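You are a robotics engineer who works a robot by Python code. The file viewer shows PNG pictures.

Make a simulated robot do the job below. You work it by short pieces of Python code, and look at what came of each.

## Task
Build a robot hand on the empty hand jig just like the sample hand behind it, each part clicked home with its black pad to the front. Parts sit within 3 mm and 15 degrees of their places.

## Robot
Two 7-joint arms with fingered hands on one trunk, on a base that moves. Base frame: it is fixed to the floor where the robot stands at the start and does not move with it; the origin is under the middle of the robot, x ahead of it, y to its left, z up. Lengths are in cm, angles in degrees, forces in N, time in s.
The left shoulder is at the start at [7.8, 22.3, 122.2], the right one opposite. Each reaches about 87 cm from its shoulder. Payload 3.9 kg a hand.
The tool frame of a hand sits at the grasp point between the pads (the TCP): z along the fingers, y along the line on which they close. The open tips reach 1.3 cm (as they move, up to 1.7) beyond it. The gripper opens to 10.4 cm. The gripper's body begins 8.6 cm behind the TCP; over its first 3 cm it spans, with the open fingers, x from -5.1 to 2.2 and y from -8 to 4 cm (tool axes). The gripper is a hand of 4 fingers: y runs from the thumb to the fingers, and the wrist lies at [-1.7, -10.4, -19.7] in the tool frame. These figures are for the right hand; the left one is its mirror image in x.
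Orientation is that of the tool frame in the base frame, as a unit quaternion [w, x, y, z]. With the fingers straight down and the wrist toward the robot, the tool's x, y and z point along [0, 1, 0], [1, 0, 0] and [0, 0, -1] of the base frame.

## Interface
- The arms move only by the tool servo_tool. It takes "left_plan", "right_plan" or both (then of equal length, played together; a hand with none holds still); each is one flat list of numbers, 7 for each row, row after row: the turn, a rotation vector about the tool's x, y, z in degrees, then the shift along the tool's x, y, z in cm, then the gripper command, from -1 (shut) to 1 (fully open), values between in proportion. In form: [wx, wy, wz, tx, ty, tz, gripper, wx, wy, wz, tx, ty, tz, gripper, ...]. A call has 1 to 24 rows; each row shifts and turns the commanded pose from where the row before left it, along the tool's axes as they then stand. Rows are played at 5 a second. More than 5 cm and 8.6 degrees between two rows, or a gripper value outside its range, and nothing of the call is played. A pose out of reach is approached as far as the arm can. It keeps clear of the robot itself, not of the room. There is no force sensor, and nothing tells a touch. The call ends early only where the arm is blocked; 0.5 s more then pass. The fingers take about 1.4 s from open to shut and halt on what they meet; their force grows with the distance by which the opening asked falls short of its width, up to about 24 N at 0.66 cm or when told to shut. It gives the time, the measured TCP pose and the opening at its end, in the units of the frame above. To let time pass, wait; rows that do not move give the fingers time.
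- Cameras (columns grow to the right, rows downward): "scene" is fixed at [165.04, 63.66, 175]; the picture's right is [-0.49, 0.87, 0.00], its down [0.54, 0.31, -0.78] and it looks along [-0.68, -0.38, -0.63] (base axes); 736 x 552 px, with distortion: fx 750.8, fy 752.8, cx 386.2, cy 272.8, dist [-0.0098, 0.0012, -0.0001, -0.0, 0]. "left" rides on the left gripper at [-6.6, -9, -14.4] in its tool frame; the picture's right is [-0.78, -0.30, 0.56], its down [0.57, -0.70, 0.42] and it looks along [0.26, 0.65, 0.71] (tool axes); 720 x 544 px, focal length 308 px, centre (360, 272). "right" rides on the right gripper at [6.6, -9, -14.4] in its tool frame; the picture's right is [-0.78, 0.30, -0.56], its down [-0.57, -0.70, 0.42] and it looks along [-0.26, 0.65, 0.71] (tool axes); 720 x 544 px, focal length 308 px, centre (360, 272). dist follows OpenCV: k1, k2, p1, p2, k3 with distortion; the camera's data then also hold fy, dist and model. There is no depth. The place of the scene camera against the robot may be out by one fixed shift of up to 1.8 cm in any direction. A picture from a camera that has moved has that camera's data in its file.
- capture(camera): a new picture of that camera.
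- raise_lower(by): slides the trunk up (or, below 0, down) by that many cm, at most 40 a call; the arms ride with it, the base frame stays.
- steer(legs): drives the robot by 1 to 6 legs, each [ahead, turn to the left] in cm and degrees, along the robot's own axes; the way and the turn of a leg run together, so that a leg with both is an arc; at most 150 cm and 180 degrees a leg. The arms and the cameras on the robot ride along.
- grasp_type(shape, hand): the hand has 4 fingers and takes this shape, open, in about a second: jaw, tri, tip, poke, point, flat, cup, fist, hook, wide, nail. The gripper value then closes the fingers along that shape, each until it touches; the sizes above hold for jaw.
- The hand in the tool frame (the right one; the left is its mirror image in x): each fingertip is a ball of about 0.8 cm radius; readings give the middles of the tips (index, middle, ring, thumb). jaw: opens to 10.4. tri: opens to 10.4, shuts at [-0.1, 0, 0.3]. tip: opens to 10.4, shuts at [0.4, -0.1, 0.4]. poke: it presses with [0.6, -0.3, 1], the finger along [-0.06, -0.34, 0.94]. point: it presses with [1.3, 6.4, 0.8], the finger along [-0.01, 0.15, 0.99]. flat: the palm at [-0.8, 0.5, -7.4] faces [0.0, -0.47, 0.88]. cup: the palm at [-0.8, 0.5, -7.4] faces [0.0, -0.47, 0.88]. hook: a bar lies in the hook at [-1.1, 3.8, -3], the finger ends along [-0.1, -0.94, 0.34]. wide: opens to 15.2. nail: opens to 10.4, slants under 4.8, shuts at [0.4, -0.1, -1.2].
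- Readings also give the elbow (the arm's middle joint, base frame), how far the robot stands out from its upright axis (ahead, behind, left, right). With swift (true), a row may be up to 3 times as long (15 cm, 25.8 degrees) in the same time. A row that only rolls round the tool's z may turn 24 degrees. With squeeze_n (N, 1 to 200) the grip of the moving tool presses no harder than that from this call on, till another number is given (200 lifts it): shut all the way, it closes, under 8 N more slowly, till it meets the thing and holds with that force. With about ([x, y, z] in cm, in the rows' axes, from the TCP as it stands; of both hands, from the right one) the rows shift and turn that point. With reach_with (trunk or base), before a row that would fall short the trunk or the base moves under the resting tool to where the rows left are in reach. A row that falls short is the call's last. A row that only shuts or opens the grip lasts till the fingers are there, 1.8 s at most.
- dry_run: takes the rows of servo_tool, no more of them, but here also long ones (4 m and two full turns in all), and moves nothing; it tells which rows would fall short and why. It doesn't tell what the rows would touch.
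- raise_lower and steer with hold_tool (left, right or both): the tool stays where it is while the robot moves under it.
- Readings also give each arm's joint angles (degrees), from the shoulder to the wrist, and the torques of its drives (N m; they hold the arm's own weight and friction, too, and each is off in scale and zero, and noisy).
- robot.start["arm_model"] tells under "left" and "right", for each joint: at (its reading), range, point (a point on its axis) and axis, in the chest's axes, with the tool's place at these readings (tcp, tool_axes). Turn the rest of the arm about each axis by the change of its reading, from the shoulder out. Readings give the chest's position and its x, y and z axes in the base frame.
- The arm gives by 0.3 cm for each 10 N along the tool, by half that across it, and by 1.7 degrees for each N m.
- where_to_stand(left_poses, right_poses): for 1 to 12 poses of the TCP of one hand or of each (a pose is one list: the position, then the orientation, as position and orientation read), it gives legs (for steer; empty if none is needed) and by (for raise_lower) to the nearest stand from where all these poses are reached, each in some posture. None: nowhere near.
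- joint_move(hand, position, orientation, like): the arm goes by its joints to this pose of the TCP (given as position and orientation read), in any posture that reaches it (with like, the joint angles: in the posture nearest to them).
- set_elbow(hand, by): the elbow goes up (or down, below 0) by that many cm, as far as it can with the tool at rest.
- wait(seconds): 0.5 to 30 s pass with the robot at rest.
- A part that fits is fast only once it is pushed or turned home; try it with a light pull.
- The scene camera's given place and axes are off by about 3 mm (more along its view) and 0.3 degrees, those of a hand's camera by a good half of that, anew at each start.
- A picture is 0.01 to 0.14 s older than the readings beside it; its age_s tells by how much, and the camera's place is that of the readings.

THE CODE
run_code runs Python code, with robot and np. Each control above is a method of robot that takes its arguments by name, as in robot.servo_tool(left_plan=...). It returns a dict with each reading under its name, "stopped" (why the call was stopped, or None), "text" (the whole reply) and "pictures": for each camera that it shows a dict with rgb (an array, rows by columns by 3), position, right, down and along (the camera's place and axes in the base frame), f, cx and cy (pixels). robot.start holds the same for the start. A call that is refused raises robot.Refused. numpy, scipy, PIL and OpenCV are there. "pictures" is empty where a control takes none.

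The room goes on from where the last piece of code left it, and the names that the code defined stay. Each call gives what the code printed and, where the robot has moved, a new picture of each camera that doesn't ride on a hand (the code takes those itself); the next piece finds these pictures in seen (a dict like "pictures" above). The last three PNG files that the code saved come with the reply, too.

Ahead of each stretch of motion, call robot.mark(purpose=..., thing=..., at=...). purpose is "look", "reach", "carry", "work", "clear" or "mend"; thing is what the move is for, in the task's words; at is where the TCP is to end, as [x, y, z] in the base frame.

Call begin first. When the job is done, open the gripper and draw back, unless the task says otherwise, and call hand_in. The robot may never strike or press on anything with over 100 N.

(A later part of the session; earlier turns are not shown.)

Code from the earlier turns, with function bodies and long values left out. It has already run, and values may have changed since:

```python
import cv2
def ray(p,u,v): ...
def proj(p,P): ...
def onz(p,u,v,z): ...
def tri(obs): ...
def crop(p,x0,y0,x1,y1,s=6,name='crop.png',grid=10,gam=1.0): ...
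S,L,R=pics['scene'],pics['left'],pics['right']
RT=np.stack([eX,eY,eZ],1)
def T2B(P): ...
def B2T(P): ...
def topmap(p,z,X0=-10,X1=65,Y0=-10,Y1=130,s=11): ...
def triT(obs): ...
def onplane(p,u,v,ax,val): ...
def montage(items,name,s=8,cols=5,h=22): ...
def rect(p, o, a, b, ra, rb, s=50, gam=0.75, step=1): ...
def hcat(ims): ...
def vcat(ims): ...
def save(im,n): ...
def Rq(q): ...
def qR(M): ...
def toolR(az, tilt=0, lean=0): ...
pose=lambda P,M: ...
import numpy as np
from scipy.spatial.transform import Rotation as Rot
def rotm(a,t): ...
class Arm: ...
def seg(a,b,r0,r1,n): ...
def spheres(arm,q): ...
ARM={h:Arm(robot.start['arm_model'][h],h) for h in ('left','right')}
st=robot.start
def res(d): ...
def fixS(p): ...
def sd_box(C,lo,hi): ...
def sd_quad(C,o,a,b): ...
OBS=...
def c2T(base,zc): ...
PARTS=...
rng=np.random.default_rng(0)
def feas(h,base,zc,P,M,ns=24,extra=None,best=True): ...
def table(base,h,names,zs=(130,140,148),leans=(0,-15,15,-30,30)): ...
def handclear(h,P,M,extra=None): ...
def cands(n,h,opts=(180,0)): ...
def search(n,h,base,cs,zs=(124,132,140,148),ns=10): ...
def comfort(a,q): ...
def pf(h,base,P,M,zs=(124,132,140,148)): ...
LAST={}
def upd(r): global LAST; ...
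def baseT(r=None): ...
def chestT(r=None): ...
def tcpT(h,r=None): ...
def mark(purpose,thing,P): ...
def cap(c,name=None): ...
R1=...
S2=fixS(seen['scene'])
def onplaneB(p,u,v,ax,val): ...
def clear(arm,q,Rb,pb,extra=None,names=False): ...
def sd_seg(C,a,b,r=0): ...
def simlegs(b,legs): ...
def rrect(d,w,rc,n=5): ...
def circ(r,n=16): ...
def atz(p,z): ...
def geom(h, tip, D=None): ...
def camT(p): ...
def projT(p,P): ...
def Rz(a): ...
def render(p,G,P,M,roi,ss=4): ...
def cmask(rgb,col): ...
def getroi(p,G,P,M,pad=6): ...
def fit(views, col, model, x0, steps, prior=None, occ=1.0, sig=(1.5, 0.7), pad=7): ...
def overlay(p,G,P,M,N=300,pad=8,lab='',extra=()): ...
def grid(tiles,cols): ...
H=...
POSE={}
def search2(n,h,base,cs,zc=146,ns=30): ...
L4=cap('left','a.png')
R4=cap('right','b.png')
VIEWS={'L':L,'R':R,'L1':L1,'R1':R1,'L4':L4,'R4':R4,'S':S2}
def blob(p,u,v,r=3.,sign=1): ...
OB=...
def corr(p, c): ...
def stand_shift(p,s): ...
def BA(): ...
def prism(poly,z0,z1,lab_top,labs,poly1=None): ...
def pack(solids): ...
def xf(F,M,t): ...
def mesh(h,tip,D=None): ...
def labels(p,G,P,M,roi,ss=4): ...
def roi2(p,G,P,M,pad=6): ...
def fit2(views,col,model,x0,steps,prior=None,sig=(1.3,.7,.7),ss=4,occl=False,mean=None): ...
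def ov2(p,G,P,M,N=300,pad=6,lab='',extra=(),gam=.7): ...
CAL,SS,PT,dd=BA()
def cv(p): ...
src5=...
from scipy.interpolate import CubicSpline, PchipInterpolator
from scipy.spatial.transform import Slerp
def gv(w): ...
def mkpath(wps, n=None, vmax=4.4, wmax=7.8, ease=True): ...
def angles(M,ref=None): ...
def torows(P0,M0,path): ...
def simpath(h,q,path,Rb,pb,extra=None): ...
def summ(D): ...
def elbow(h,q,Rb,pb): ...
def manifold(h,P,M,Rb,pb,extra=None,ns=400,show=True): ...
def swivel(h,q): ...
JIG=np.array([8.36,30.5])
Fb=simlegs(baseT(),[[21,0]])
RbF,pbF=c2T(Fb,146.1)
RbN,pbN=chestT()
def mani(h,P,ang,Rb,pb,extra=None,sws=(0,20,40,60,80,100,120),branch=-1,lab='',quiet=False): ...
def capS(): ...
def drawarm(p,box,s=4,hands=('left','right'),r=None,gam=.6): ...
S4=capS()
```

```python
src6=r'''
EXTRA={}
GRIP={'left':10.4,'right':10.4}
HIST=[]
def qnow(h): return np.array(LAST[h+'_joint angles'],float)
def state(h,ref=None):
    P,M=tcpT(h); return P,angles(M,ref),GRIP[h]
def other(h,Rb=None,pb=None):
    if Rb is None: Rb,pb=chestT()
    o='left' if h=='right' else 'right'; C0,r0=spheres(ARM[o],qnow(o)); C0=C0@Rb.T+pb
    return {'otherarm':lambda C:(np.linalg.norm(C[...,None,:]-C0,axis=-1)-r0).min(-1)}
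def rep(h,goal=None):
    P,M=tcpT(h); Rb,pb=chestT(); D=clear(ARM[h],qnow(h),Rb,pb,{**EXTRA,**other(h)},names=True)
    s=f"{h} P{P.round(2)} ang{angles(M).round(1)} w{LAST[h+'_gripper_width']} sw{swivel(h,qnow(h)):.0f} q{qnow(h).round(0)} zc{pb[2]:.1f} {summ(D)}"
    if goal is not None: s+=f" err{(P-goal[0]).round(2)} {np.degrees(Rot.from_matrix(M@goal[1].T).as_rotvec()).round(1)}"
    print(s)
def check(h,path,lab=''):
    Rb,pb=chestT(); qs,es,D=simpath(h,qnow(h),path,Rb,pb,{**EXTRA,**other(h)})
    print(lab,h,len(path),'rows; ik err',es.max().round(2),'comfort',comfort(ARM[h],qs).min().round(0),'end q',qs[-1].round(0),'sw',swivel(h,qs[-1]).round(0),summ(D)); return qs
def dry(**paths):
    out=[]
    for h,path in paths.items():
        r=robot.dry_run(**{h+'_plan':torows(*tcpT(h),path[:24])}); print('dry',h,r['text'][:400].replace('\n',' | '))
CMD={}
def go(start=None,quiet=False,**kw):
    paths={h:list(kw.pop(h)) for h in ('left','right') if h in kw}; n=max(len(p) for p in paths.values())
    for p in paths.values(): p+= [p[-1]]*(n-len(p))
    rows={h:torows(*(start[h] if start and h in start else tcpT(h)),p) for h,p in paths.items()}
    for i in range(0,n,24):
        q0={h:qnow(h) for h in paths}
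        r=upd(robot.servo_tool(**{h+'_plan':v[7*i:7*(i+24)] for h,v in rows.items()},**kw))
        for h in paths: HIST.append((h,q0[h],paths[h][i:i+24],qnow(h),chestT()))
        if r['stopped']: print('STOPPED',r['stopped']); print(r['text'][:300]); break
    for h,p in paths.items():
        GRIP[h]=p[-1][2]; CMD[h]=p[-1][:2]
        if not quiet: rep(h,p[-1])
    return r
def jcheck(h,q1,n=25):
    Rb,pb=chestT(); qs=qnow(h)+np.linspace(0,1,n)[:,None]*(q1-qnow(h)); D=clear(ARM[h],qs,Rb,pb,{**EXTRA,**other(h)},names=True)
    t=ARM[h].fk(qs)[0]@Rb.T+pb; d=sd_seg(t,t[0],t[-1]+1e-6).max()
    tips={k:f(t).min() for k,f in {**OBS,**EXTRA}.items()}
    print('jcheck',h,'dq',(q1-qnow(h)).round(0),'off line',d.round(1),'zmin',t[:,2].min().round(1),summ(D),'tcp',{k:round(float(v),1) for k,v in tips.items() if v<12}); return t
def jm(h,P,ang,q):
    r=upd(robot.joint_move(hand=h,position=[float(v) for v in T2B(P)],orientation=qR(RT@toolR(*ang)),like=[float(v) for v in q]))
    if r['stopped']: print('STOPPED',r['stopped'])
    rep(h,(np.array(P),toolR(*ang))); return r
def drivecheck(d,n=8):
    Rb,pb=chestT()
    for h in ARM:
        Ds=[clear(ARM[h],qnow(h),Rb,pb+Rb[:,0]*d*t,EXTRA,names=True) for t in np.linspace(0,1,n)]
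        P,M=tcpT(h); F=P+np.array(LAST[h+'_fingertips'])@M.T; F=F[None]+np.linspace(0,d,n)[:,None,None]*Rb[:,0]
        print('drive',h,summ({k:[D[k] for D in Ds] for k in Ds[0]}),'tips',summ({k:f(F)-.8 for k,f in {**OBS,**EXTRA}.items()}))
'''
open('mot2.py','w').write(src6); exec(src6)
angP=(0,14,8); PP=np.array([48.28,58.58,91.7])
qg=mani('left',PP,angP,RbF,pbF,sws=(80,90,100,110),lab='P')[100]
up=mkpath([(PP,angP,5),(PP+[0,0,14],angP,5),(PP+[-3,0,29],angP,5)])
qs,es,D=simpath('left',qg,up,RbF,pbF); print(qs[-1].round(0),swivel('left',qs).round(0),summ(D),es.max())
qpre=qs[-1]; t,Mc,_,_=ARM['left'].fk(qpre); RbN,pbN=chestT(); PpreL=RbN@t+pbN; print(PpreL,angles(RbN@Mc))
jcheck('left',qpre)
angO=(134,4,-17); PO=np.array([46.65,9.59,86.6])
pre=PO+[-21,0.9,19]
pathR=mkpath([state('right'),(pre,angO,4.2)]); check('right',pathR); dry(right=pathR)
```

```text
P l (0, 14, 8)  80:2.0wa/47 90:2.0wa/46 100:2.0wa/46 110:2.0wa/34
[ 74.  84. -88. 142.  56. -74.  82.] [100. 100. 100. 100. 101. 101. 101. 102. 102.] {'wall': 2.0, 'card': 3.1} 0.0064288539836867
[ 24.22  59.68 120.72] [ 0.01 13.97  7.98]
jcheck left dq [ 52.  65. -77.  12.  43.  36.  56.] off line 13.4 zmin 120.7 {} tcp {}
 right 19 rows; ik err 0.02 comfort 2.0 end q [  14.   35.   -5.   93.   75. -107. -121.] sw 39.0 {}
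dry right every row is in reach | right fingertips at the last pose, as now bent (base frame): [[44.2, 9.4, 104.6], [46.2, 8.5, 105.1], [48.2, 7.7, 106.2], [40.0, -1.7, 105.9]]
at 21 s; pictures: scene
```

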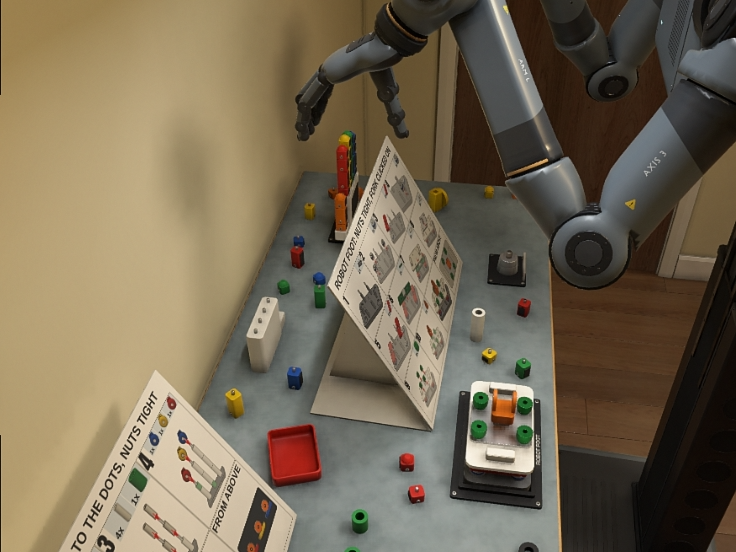

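```python
up=mkpath([(PP,angP,5),(PP+[0,0,14],angP,5),(PP+[-2,0,26],angP,5)])
qs,es,D=simpath('left',qg,up,RbF,pbF); qpre=qs[-1]; t,Mc,_,_=ARM['left'].fk(qpre); PpreL=RbN@t+pbN; print(qpre.round(0),PpreL)
jcheck('left',qpre)
mark('reach','palm',PpreL); jm('left',PpreL,angP,qpre)
mark('reach','orange knuckle',pre)
r=upd(robot.grasp_type(shape='tri',hand='right')); print(r['right_fingertips'],r['right_gripper_width'])
pathR=mkpath([state('right'),(pre,angO,4.2)]); check('right',pathR)
r=go(right=pathR); print(r['right_fingertips'])
L5=cap('left','a.png'); R5=cap('right','b.png')
```

```text
[ 72.  81. -90. 138.  51. -72.  83.] [ 25.23  59.68 117.72]
jcheck left dq [ 49.  62. -80.   8.  38.  38.  57.] off line 13.6 zmin 117.7 {} tcp {'card': 9.9, 'strut': 11.6}
left P[ 25.21  59.58 117.64] ang[-0.2 14.1  8. ] w10.4 sw100 q[ 68.  81. -86. 138.  51. -73.  82.] zc145.9 {} err[-0.02 -0.09 -0.08] [ 0.   0.1 -0.2]
[[1.17, 5.96, 0.19], [-1.13, 5.92, 0.42], [-3.08, -0.73, -5.15], [-0.02, -5.95, 0.03]] 10.39
 right 19 rows; ik err 0.02 comfort 2.0 end q [  14.   35.   -5.   94.   75. -107. -121.] sw 39.0 {}
right P[ 25.67  10.2  105.68] ang[133.9   3.8 -17.1] w4.23 sw49 q[  15.   43.  -11.   94.   82. -102. -120.] zc145.9 {} err[ 0.02 -0.29  0.08] [ 0.2  0.1 -0. ]
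[[0.88, 2.89, 0.42], [-1.11, 2.9, 0.35], [-2.95, -0.68, -5.38], [-0.06, -2.98, 0.34]]
at 29 s; pictures: scene, a.png, b.png
```

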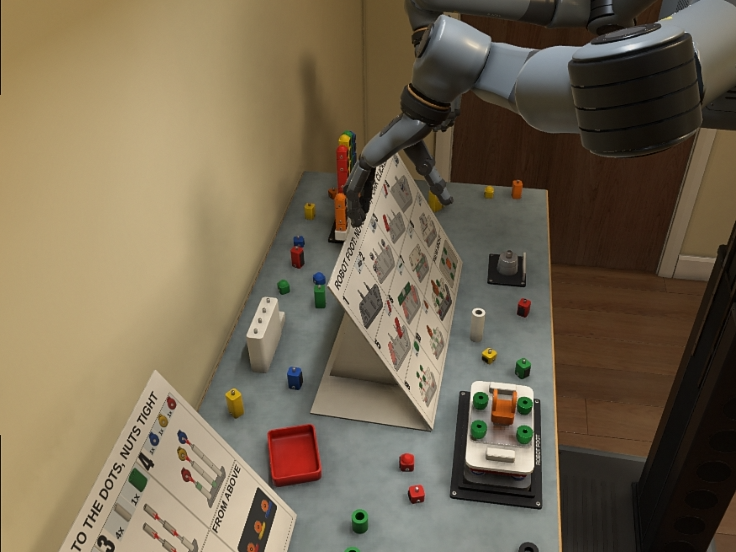

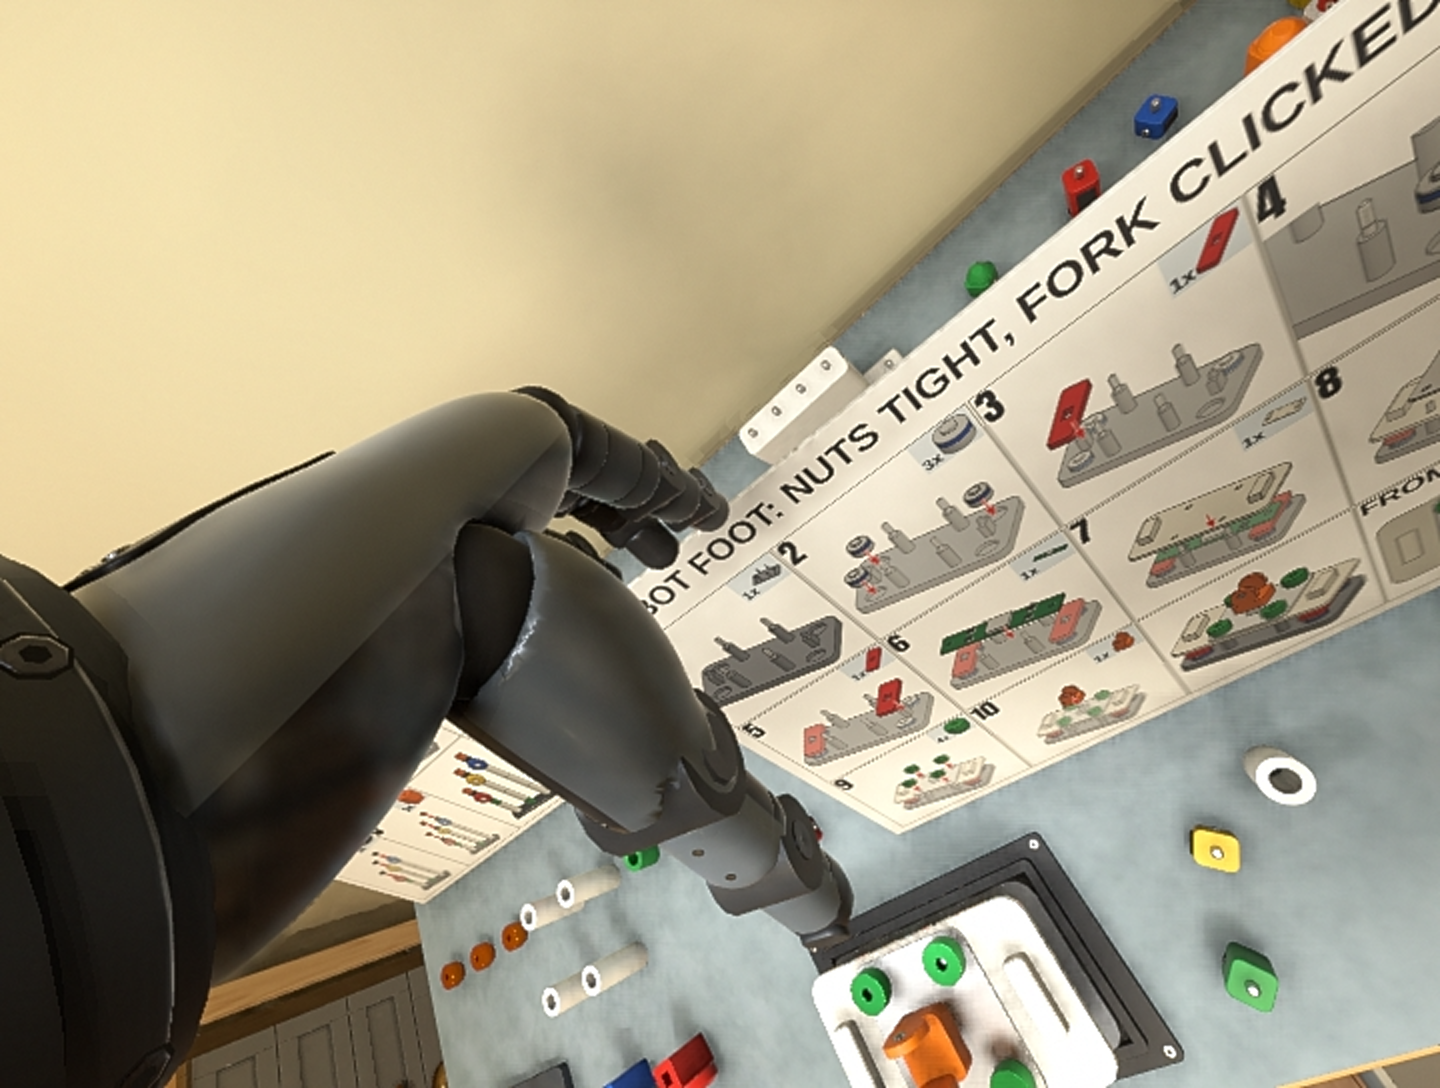

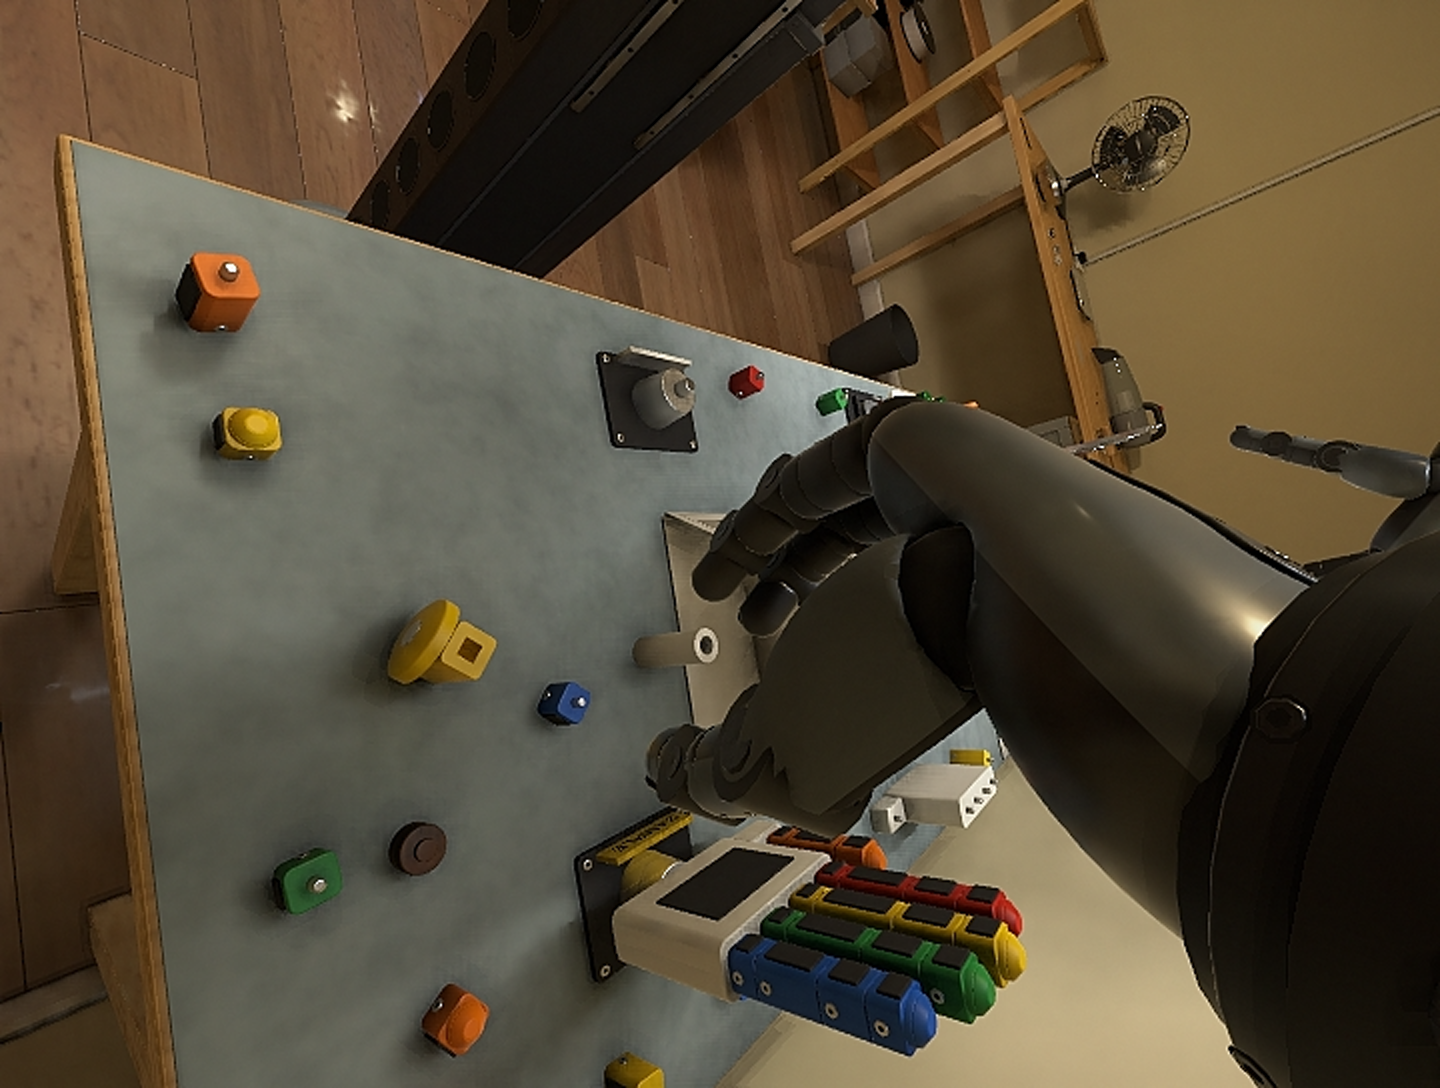

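```python
def addview(name,p,stand): p['stand']=stand; VIEWS[name]=p
def sv(p): return stand_shift(cv(p),SS[p['stand']]) if p.get('stand',99)<len(SS) else cv(p)
def autoobs(name,keys,r=3,sign=1,show=True,shift=None):
    p=VIEWS[name]; tiles=[]
    for k in keys:
        u0=projT(sv(p),PT[k]); u=u0 if shift is None else u0+shift
        u=blob(p,*u,r,sign); OB[k][name]=u
        t=cv2.warpAffine(p['rgb'],np.array([[.1,0,u[0]-8],[0,.1,u[1]-8]]),(160,160),flags=cv2.INTER_CUBIC|cv2.WARP_INVERSE_MAP); t=(255*(t/255.)**.7).astype(np.uint8)
        cv2.drawMarker(t,(80,80),(255,0,255),0,8,1); cv2.drawMarker(t,tuple(int(x) for x in 80+10*(u0-u)),(0,255,0),1,6,1); cv2.putText(t,name+' '+k,(3,14),0,.45,(0,255,255),1); tiles.append(t)
    return tiles
addview('L5',L5,1); addview('R5',R5,1)
t=autoobs('R5',['jbl','jbr','jfr','sfr','sbr'],3.2)+autoobs('R5',['pB','pG','pY','pR','pO'],2.8,-1)+autoobs('L5',['pB','pG','pY','pR'],2.8,-1)
save(grid(t,7),'a.png')
CAL,SS,PT,dd=BA(); print(CAL,SS)
for k,v in PT.items(): print(k,v,end='; ')
print(); drivecheck(21)
for uv in [(207,124),(270,138),(180,100)]: print(onplane(sv(R5),*uv,1,baseT()[1]-10),onplane(sv(R5),*uv,1,baseT()[1]+10))
```

```text
rms px 0.19023877492291788 max 1.2171613042655736
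{'left': array([0.11, 0.11, 0.32, 0.06, 0.04, 0.  ]), 'right': array([-0.04, -0.09, -0.27, -0.08, -0.  , -0.07]), 'scene': array([ 0.44, -0.22,  0.57, -0.02, -0.14, -0.09])} [[ 0.    0.    0.    0.  ]
 [ 0.08 -0.03  0.    0.14]]
jbl [11.35 34.37 85.59]; jbr [11.35 26.54 85.56]; jfl [ 5.34 34.36 85.62]; jfr [ 5.34 26.56 85.48]; jtop [ 8.33 30.45 88.37]; jstud [ 8.32 30.44 89.68]; sfl [37.86 25.86 85.54]; sfr [37.85 18.11 85.49]; sbl [43.83 25.88 85.59]; sbr [43.85 18.04 85.64]; pB [48.18 62.24 93.39]; pG [48.21 59.74 93.35]; pY [48.22 57.24 93.34]; pR [48.23 54.73 93.33]; pO [48.23 51.46 87.5 ]; 
drive left {'wall': 4.1} tips {'wall': 3.9, 'card': 3.1}
drive right {'wall': 2.0, 'sample': 1.9} tips {'sample': 3.9}
[-23.55  31.76  49.93] [-50.52  51.76  10.82]
[-8.65 31.76 72.91] [-27.09  51.76  46.97]
[-37.02  31.76  37.36] [-71.7   51.76  -8.93]
at 29 s; pictures: a.png
```

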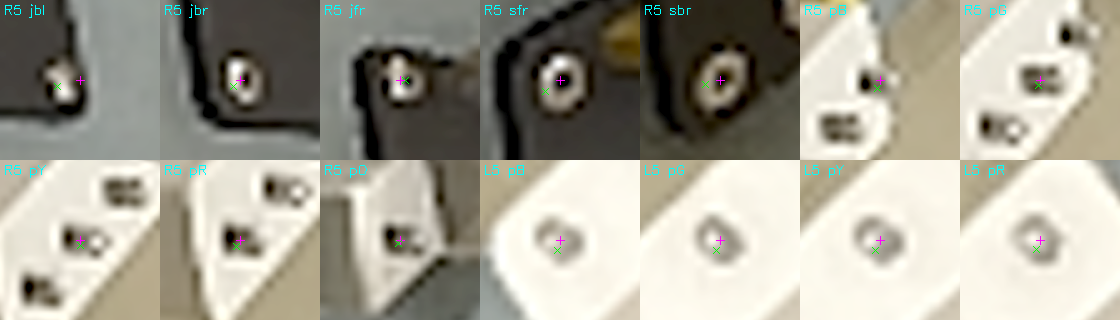

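```python
OB['jbl'].pop('R5')
STAND=1
def drive(d,turn=0):
    global STAND
    r=upd(robot.steer(legs=[[d,turn]])); STAND+=1
    Rb,pb=chestT(); print('drive',r['stopped'],baseT().round(1),pb.round(2),np.degrees(np.arctan2(Rb[1,0],Rb[0,0])).round(2))
    for h in ARM: rep(h)
    return r
mark('reach','palm',PP)
drive(20)
L6=cap('left','a.png'); R6=cap('right','b.png')
```

```text
drive None [-1.9 40.8 -2.2] [ -1.54  40.75 145.88] -2.36
left P[ 45.35  58.92 117.58] ang[-0.  14.1  7.9] w10.4 sw100 q[ 68.  81. -86. 138.  51. -73.  82.] zc145.9 {'wall': 4.9}
right P[ 45.91   9.62 105.59] ang[134.    3.9 -17. ] w4.19 sw49 q[  15.   43.  -11.   94.   82. -102. -119.] zc145.9 {'wall': 2.7, 'sample': 2.5}
at 32 s; pictures: scene, a.png, b.png
```

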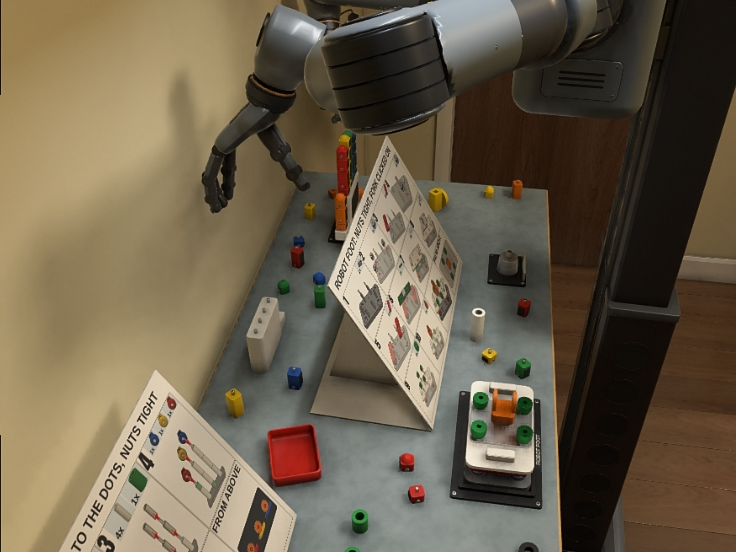

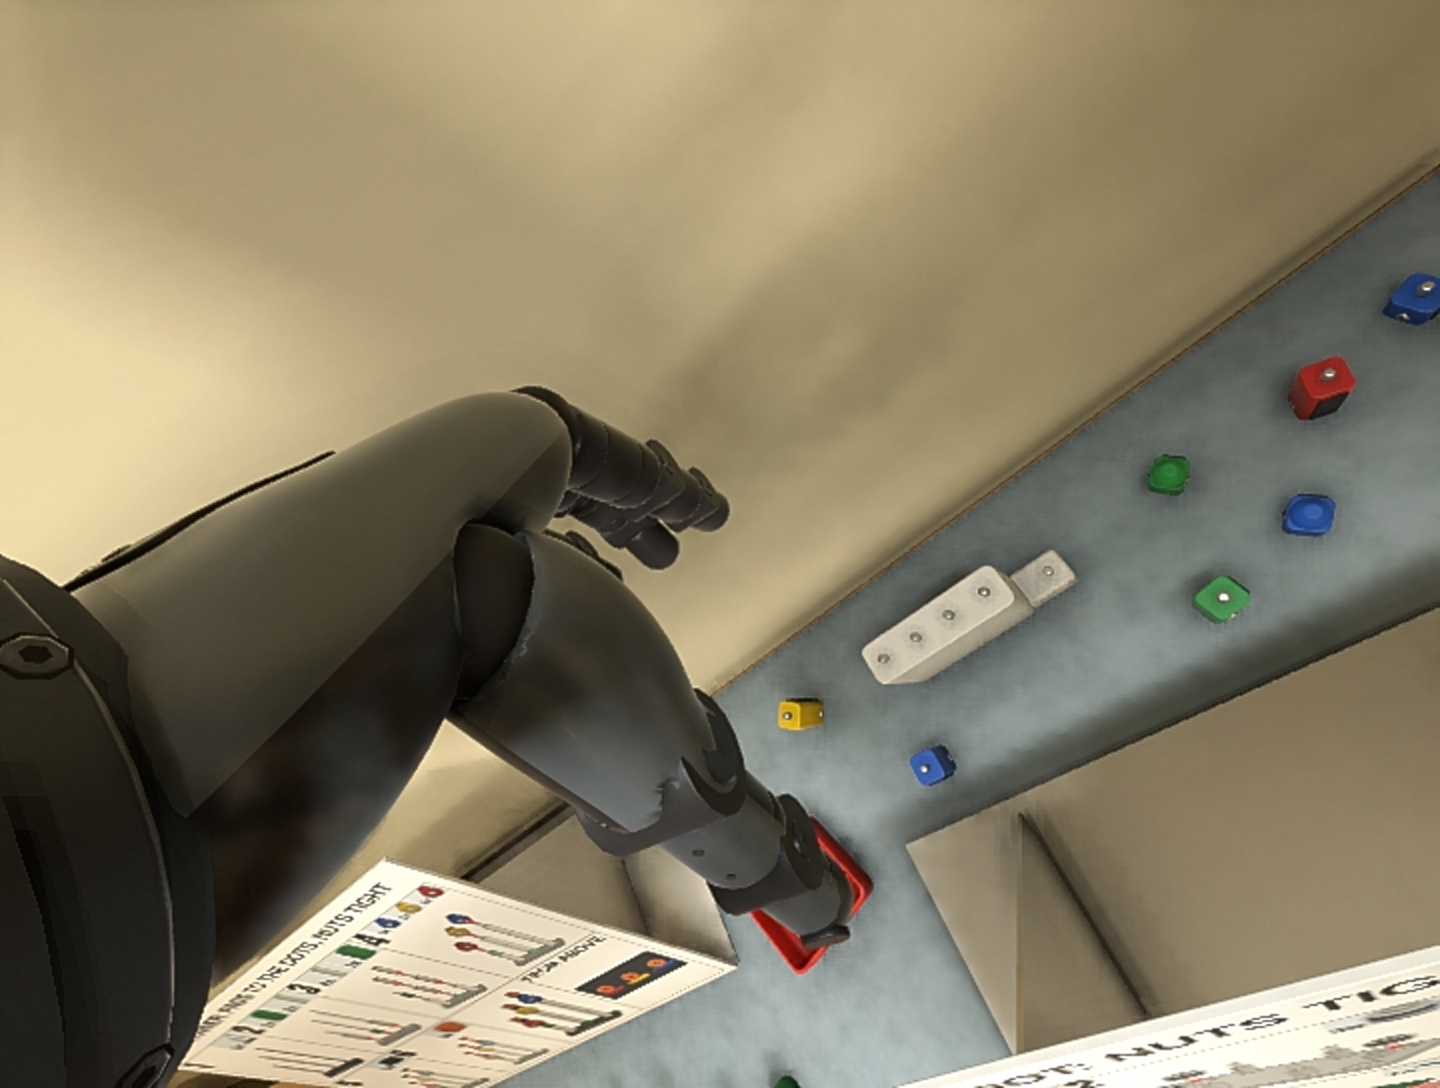

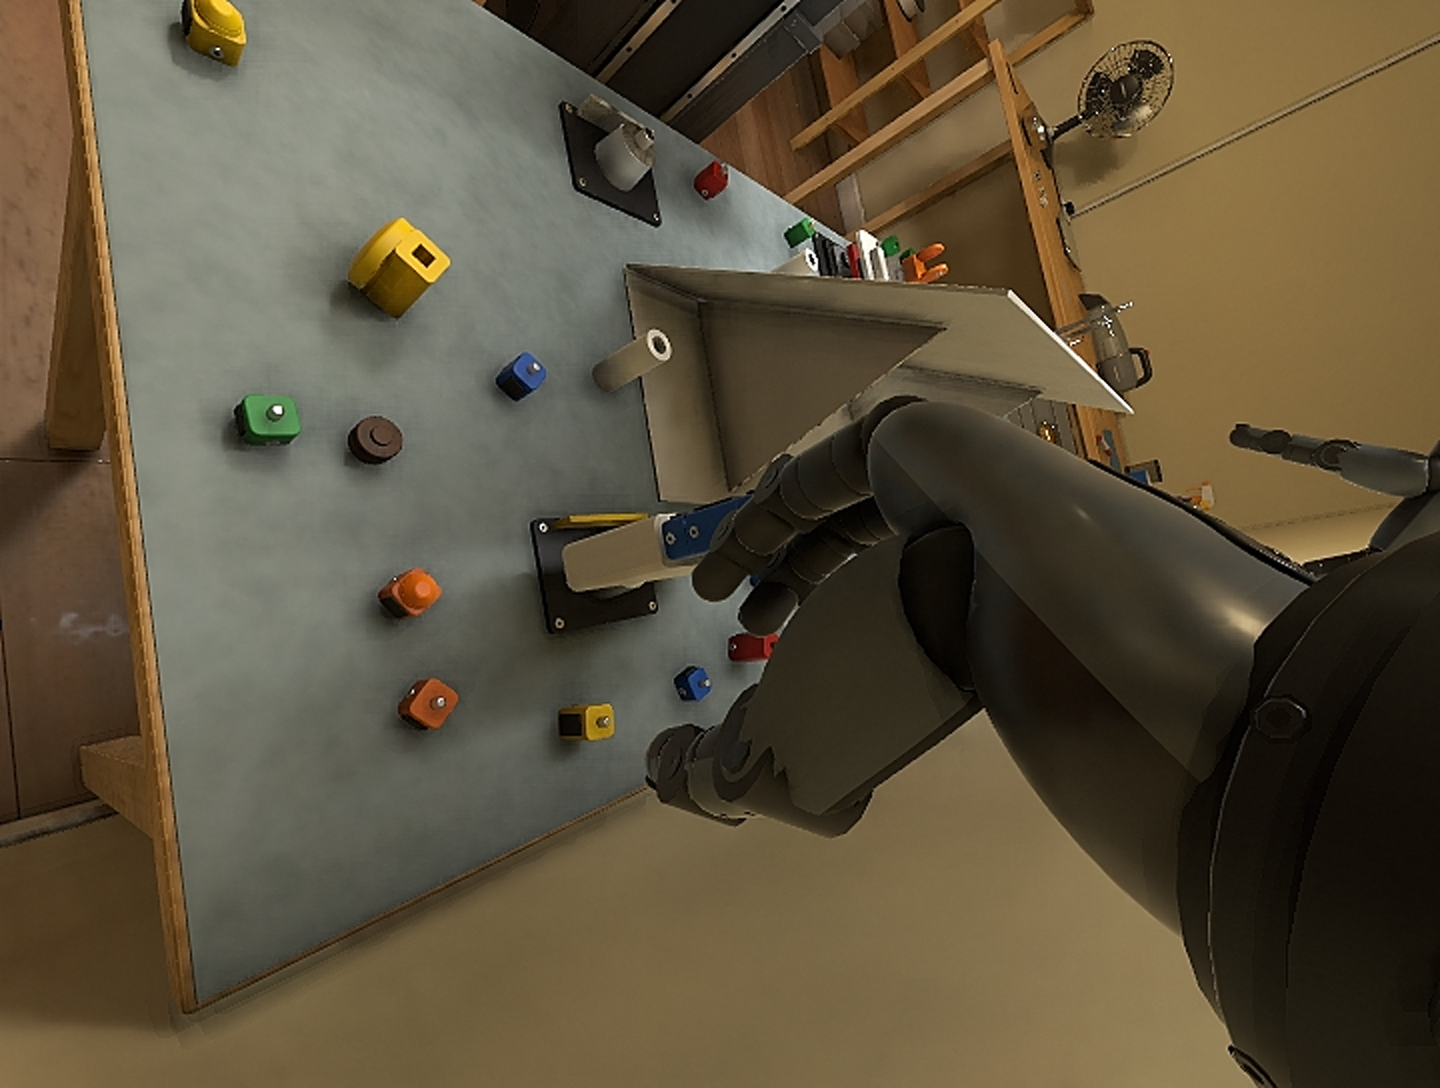

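```python
addview('L6',L6,2); addview('R6',R6,2)
t=autoobs('R6',['jbr','sfr','sbr','sbl'],3.0)+autoobs('L6',['pB','pG','pY','pR','pO'],3.6,-1)
save(grid(t,9),'b.png')
CAL,SS,PT,dd=BA(); print(CAL,SS)
for k,v in PT.items(): print(k,v,end='; ')
print()
H.update({'R0':1.6,'Y0':1.6,'G0':1.6,'B0':1.6,'O0':1.6,'O3':2.1,'B2':2.2,'G3':1.7,'B3':1.6})
def fitpart(n,vs,fixh=False,init=None,N=200,sig=(2,1.3,.7,.7)):
    x,y,pad=PARTS[n][:3] if init is None else init; tip=n[1]=='3'; nv=len(vs)
    def model(v,i): return mesh(v[3],tip),np.array([v[0]+v[4+2*i],v[1]+v[5+2*i],85]),Rz(v[2])
    v,c=fit2(vs,n[0],model,[x,y,pad,H[n]]+[0]*2*nv,[.04,.04,2,.05]+[.04]*2*nv,prior=np.array([0,0,0.005,100 if fixh else .5]+[2.]*2*nv),sig=sig)
    print(n,v[:4],'dev',np.abs(v[4:]).max().round(2),round(c,1))
    return v,[ov2(p,*model(v,i),N=N,pad=4,lab=n) for i,p in enumerate(vs)]
tiles=[]
for n,vs in {'B2':[L,R,R5,R6],'G0':[R,R5,R6],'O0':[R,R1,R6],'O3':[R,R5,R6],'Y2':[R,R6,L4],'B0':[R,R6,L5],'R1':[R,L6,L4],'G3':[R,L,L6],'B3':[L,L6,L4],'G1':[R1,L6,S2],'B1':[R1,L6,S2],'Y1':[L6,L4,S2],'O1':[R5,S2],'Y3':[R5,R4,S2]}.items():
    v,tl=fitpart(n,[sv(p) for p in vs],N=180); tiles+=tl; PARTS[n]=(*v[:3],PARTS[n][3]); POSE[n]=v[:4]
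save(grid(tiles,8),'a.png')
```

```text
rms px 0.15496542310384667 max 0.6734784416954369
{'left': array([ 0.14,  0.11,  0.31,  0.09,  0.04, -0.01]), 'right': array([-0.05, -0.07, -0.31, -0.06,  0.04, -0.05]), 'scene': array([ 0.52, -0.25,  0.63, -0.04, -0.18,  0.07])} [[ 0.    0.    0.    0.  ]
 [ 0.11 -0.01 -0.01  0.13]
 [ 0.15 -0.09  0.02  0.15]]
jbl [11.37 34.39 85.44]; jbr [11.38 26.56 85.47]; jfl [ 5.36 34.39 85.51]; jfr [ 5.37 26.56 85.5 ]; jtop [ 8.35 30.47 88.3 ]; jstud [ 8.33 30.46 89.58]; sfl [37.91 25.85 85.51]; sfr [37.86 18.09 85.53]; sbl [43.84 25.89 85.6 ]; sbr [43.85 18.01 85.68]; pB [48.2  62.22 93.43]; pG [48.23 59.72 93.38]; pY [48.24 57.22 93.37]; pR [48.26 54.72 93.36]; pO [48.26 51.43 87.55]; 
B2 [ 28.37  17.9  -41.03   2.25] dev 0.04 95.2
G0 [ 32.34   4.45 -85.85   1.77] dev 0.05 107.2
O0 [ 46.56   9.55 -46.17   1.64] dev 0.05 38.6
O3 [ 41.     9.39 -55.63   2.03] dev 0.03 91.8
Y2 [ 49.91  18.08 265.04   2.9 ] dev 0.04 48.6
B0 [ 50.07  28.08 197.06   1.58] dev 0.13 24.0
R1 [ 48.65  34.46 160.42   3.74] dev 0.07 38.1
G3 [ 49.53  42.44 -51.62   1.67] dev 0.08 18.4
B3 [ 43.46  39.06 -48.2    1.48] dev 0.09 27.5
G1 [ 41.84  45.36 -79.77   4.  ] dev 0.05 22.5
B1 [ 41.64  65.25 177.91   3.3 ] dev 0.11 19.6
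Y1 [ 49.36  72.24 -35.96   4.21] dev 0.07 42.9
O1 [  6.92   3.85 -78.17   3.67] dev 0.05 70.9
Y3 [ 12.87   4.43 -90.36   1.88] dev 0.07 81.7
at 32 s; pictures: b.png, a.png
```

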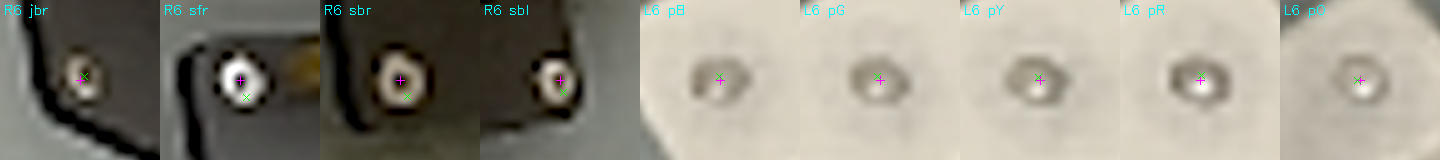

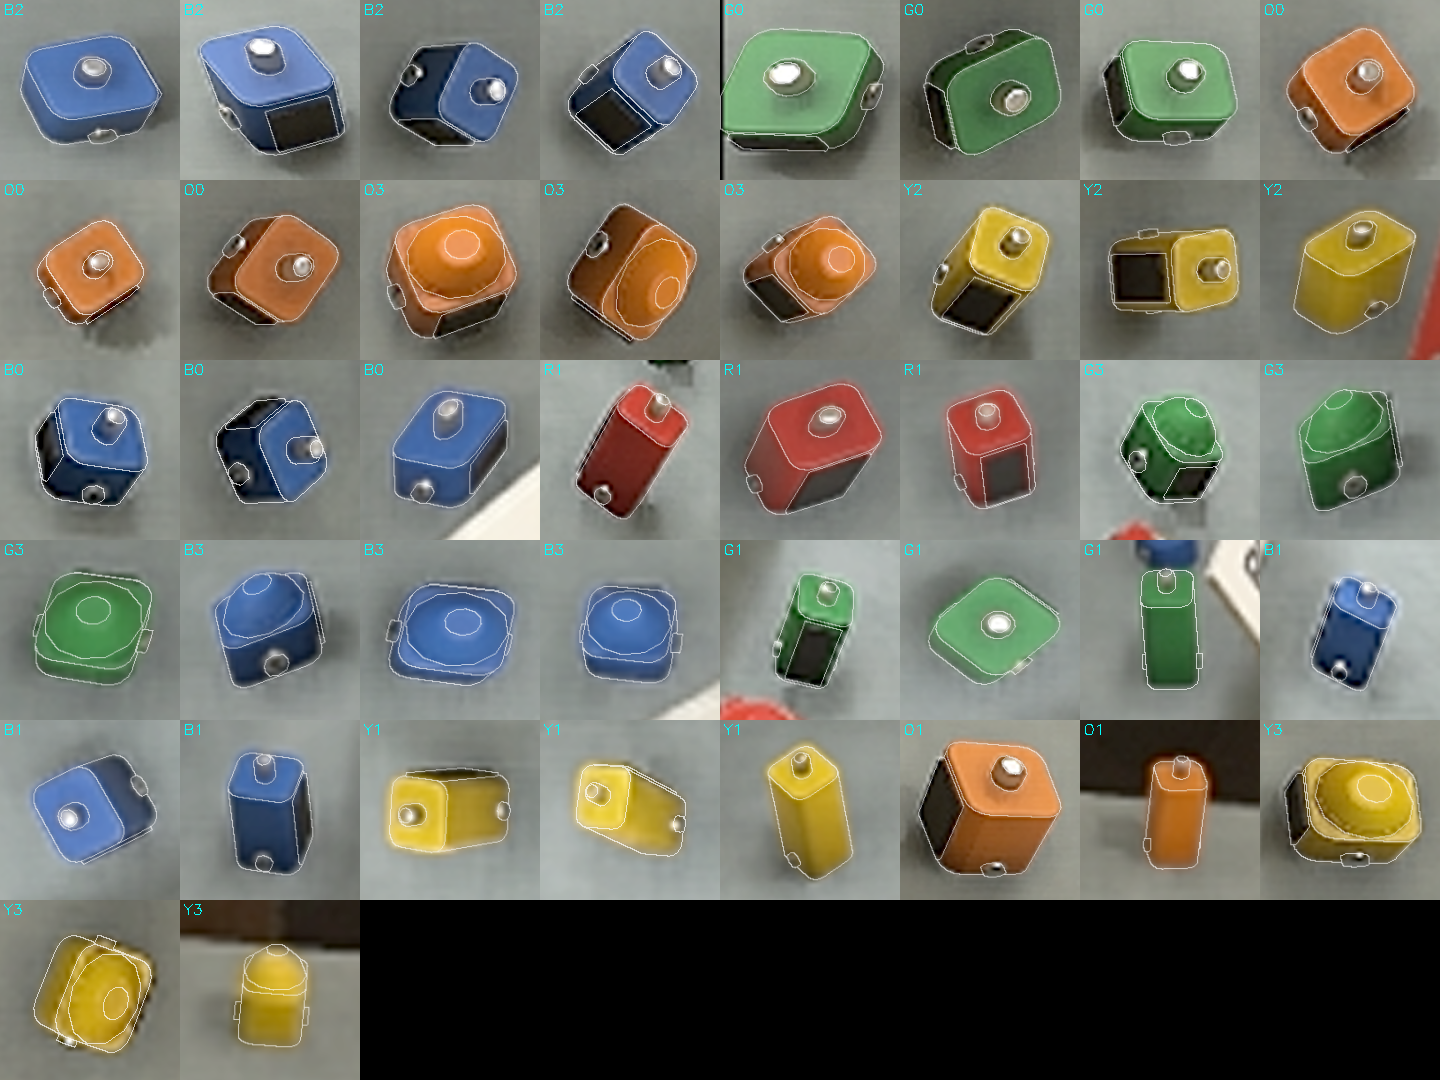

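```python
def w2r(P,s=None):
    s=SS[-1] if s is None else s; c=np.array([8,30,0.]); return c+Rz(-s[3])@(np.array(P,float)-s[:3]-c)
PPr=w2r([48.23,58.47,91.8]); POr=w2r([*PARTS['O0'][:2],86.6]); print(PPr,POr)
pl=mkpath([state('left'),(PPr+[-1.0,0,17],angP,6.2),(PPr+[0,0,6],angP,5.6)]); check('left',pl)
pr=mkpath([state('right'),(POr+[0,0,4.5],angO,4.2)],n=len(pl)); check('right',pr)
mark('reach','palm',PPr)
r=go(left=pl,right=pr); print(r['left_fingertips'])
L7=cap('left','a.png'); R7=cap('right','b.png')
```

```text
[48.15 58.46 91.78] [46.36  9.54 86.58]
 left 6 rows; ik err 0.01 comfort 9.0 end q [ 53.  59. -96. 108.  29. -59.  88.] sw 97.0 {'wall': 2.1, 'card': 5.2}
 right 6 rows; ik err 0.01 comfort 15.0 end q [  20.   34.  -21.   66.   75.  -88. -137.] sw 48.0 {'wall': 2.6, 'sample': 2.1}
left P[48.27 58.44 98.14] ang[-0.1 14.1  8.1] w5.63 sw97 q[ 53.  59. -96. 108.  30. -59.  88.] zc146.0 {'wall': 2.1, 'card': 5.4} err[ 0.12 -0.02  0.36] [ 0.1  0.1 -0.1]
right P[46.23  9.71 91.29] ang[134.2   3.8 -17.1] w4.19 sw48 q[  20.   34.  -21.   67.   75.  -89. -137.] zc146.0 {'wall': 2.9, 'sample': 2.2} err[-0.12  0.17  0.21] [0.2 0.  0.2]
[[-1.05, 3.51, 0.39], [1.16, 3.55, 0.41], [3.28, 3.6, 0.0], [0.03, -3.77, 0.24]]
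at 33 s; pictures: scene, a.png, b.png
```

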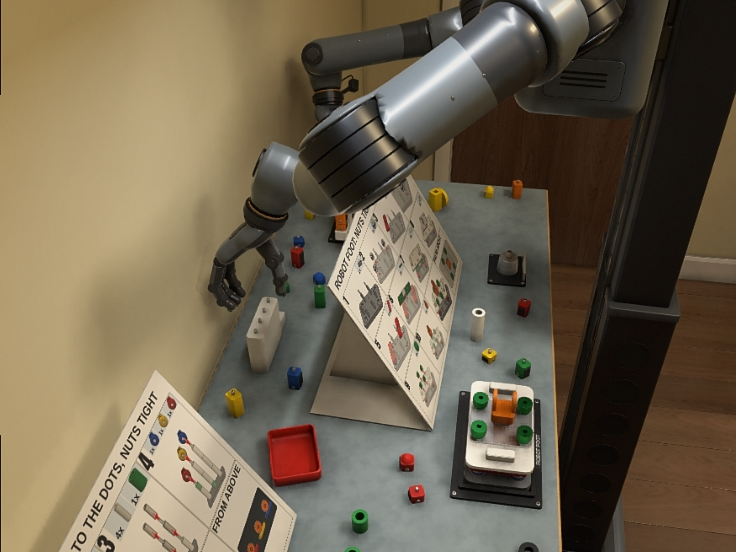

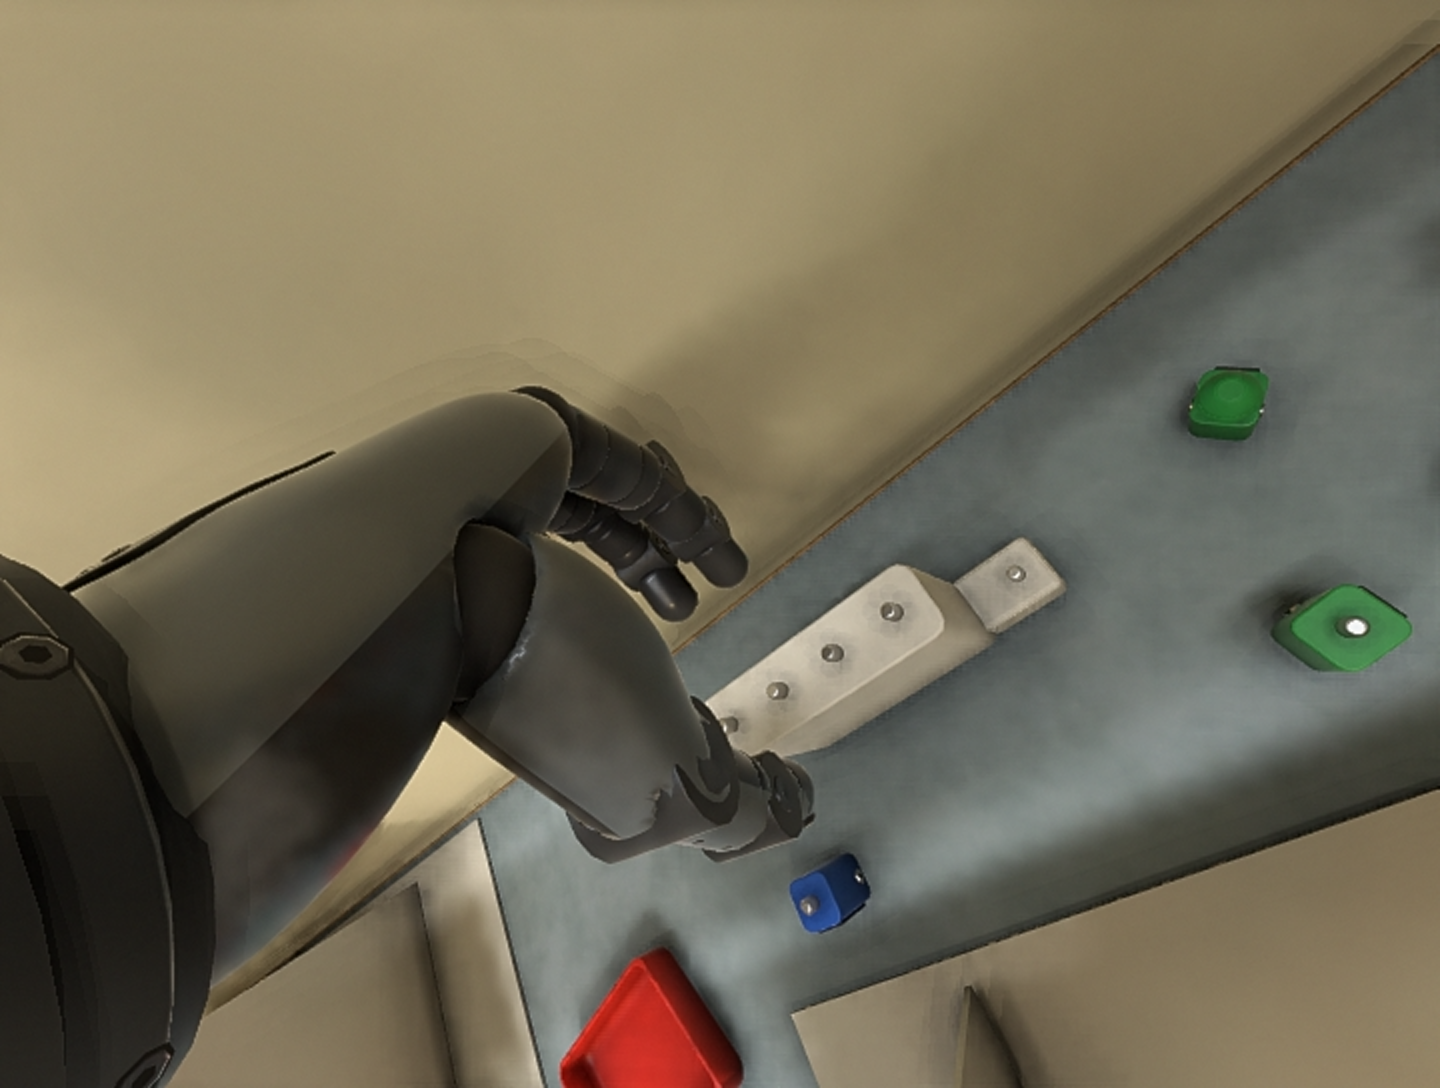

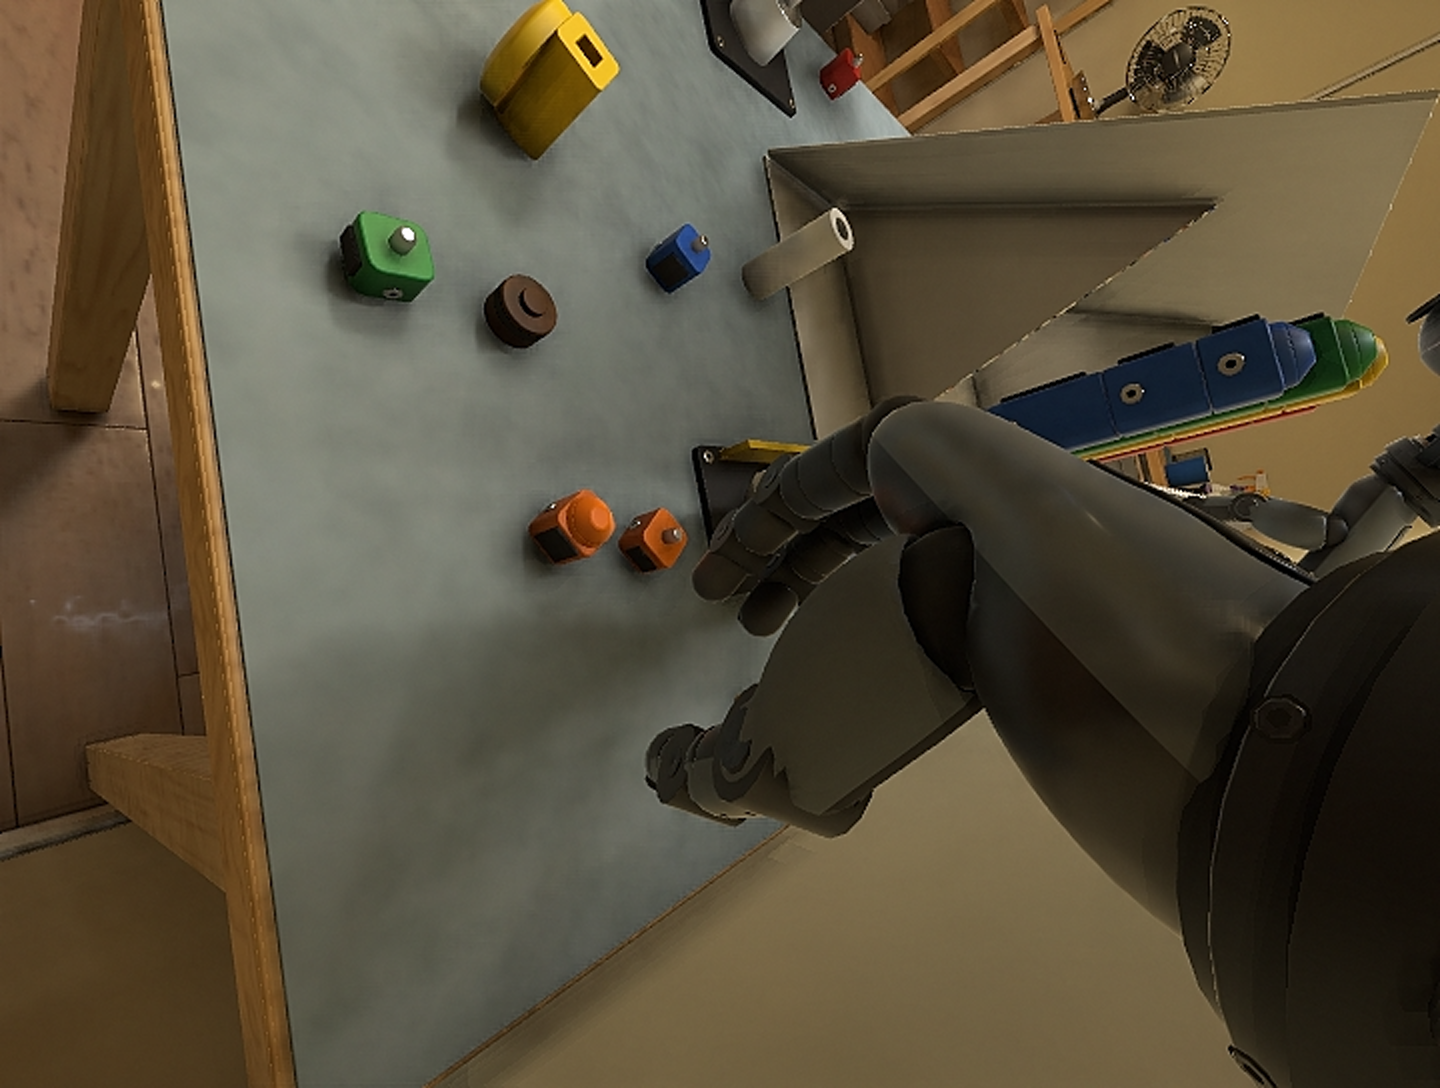

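```python
r=robot.capture(camera='left'); print(r.keys(), r['text'][:300])
def camtool(p,h,r=None):
    P,M=tcpT(h,r); return M.T@(camT(p)-P), M.T@RT.T@np.stack([p['right'],p['down'],p['along']],1)
np.set_printoptions(precision=3)
for p,h,rr in [(L,'left',st),(L7,'left',None),(r['pictures']['left'],'left',None),(R,'right',st),(R7,'right',None)]: print(camtool(p,h,rr)[0],camtool(p,h,rr)[1].T.ravel(),p['age_s'])
np.set_printoptions(precision=2)
addview('L7',L7,2); addview('R7',R7,2)
t=autoobs('L7',['pG','pY','pR','pO'],7,-1)+autoobs('R7',['sfr','jbl'],3)
for k in ['pG','pY','pR','pO']: print(k,onplane(cv(L7),*OB[k]['L7'],2,PT[k][2]),w2r(PT[k]))
v,tl=fitpart('O0',[cv(R7)],fixh=True,N=320); v3,tl2=fitpart('O3',[cv(R7)],fixh=True,N=320)
print(w2r([*PARTS['O0'][:2],85]),w2r([*PARTS['O3'][:2],85]))
save(vcat([grid(t,6),hcat(tl+tl2)]),'a.png')
```

```text
dict_keys(['stopped', 'text', 'taken', 'pictures']) taken
[ -6.579  -8.969 -14.572] [-0.776 -0.297  0.557  0.573 -0.7    0.425  0.264  0.649  0.713] 0.027
[ -6.653  -9.034 -14.501] [-0.777 -0.297  0.555  0.573 -0.7    0.426  0.262  0.649  0.714] 0.046
[ -6.653  -9.034 -14.501] [-0.777 -0.297  0.555  0.573 -0.7    0.426  0.262  0.649  0.714] 0.046
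[  6.54  -9.1  -14.36] [-0.775  0.297 -0.558 -0.574 -0.701  0.424 -0.265  0.649  0.714] 0.023
[  6.672  -9.026 -14.438] [-0.777  0.295 -0.556 -0.57  -0.703  0.425 -0.265  0.648  0.714] 0.042
pG [47.99 59.49 93.38] [48.15 59.7  93.37]
pY [48.08 57.09 93.37] [48.15 57.21 93.36]
pR [48.09 54.61 93.36] [48.17 54.71 93.34]
pO [48.1  51.33 87.55] [48.16 51.42 87.53]
O0 [ 45.91   8.82 -19.12   1.6 ] dev 0.0 1.8
O3 [ 40.85   9.33 -55.72   2.1 ] dev 0.0 63.4
[46.36  9.54 84.98] [40.79  9.4  84.98]
at 33 s; pictures: a.png
```

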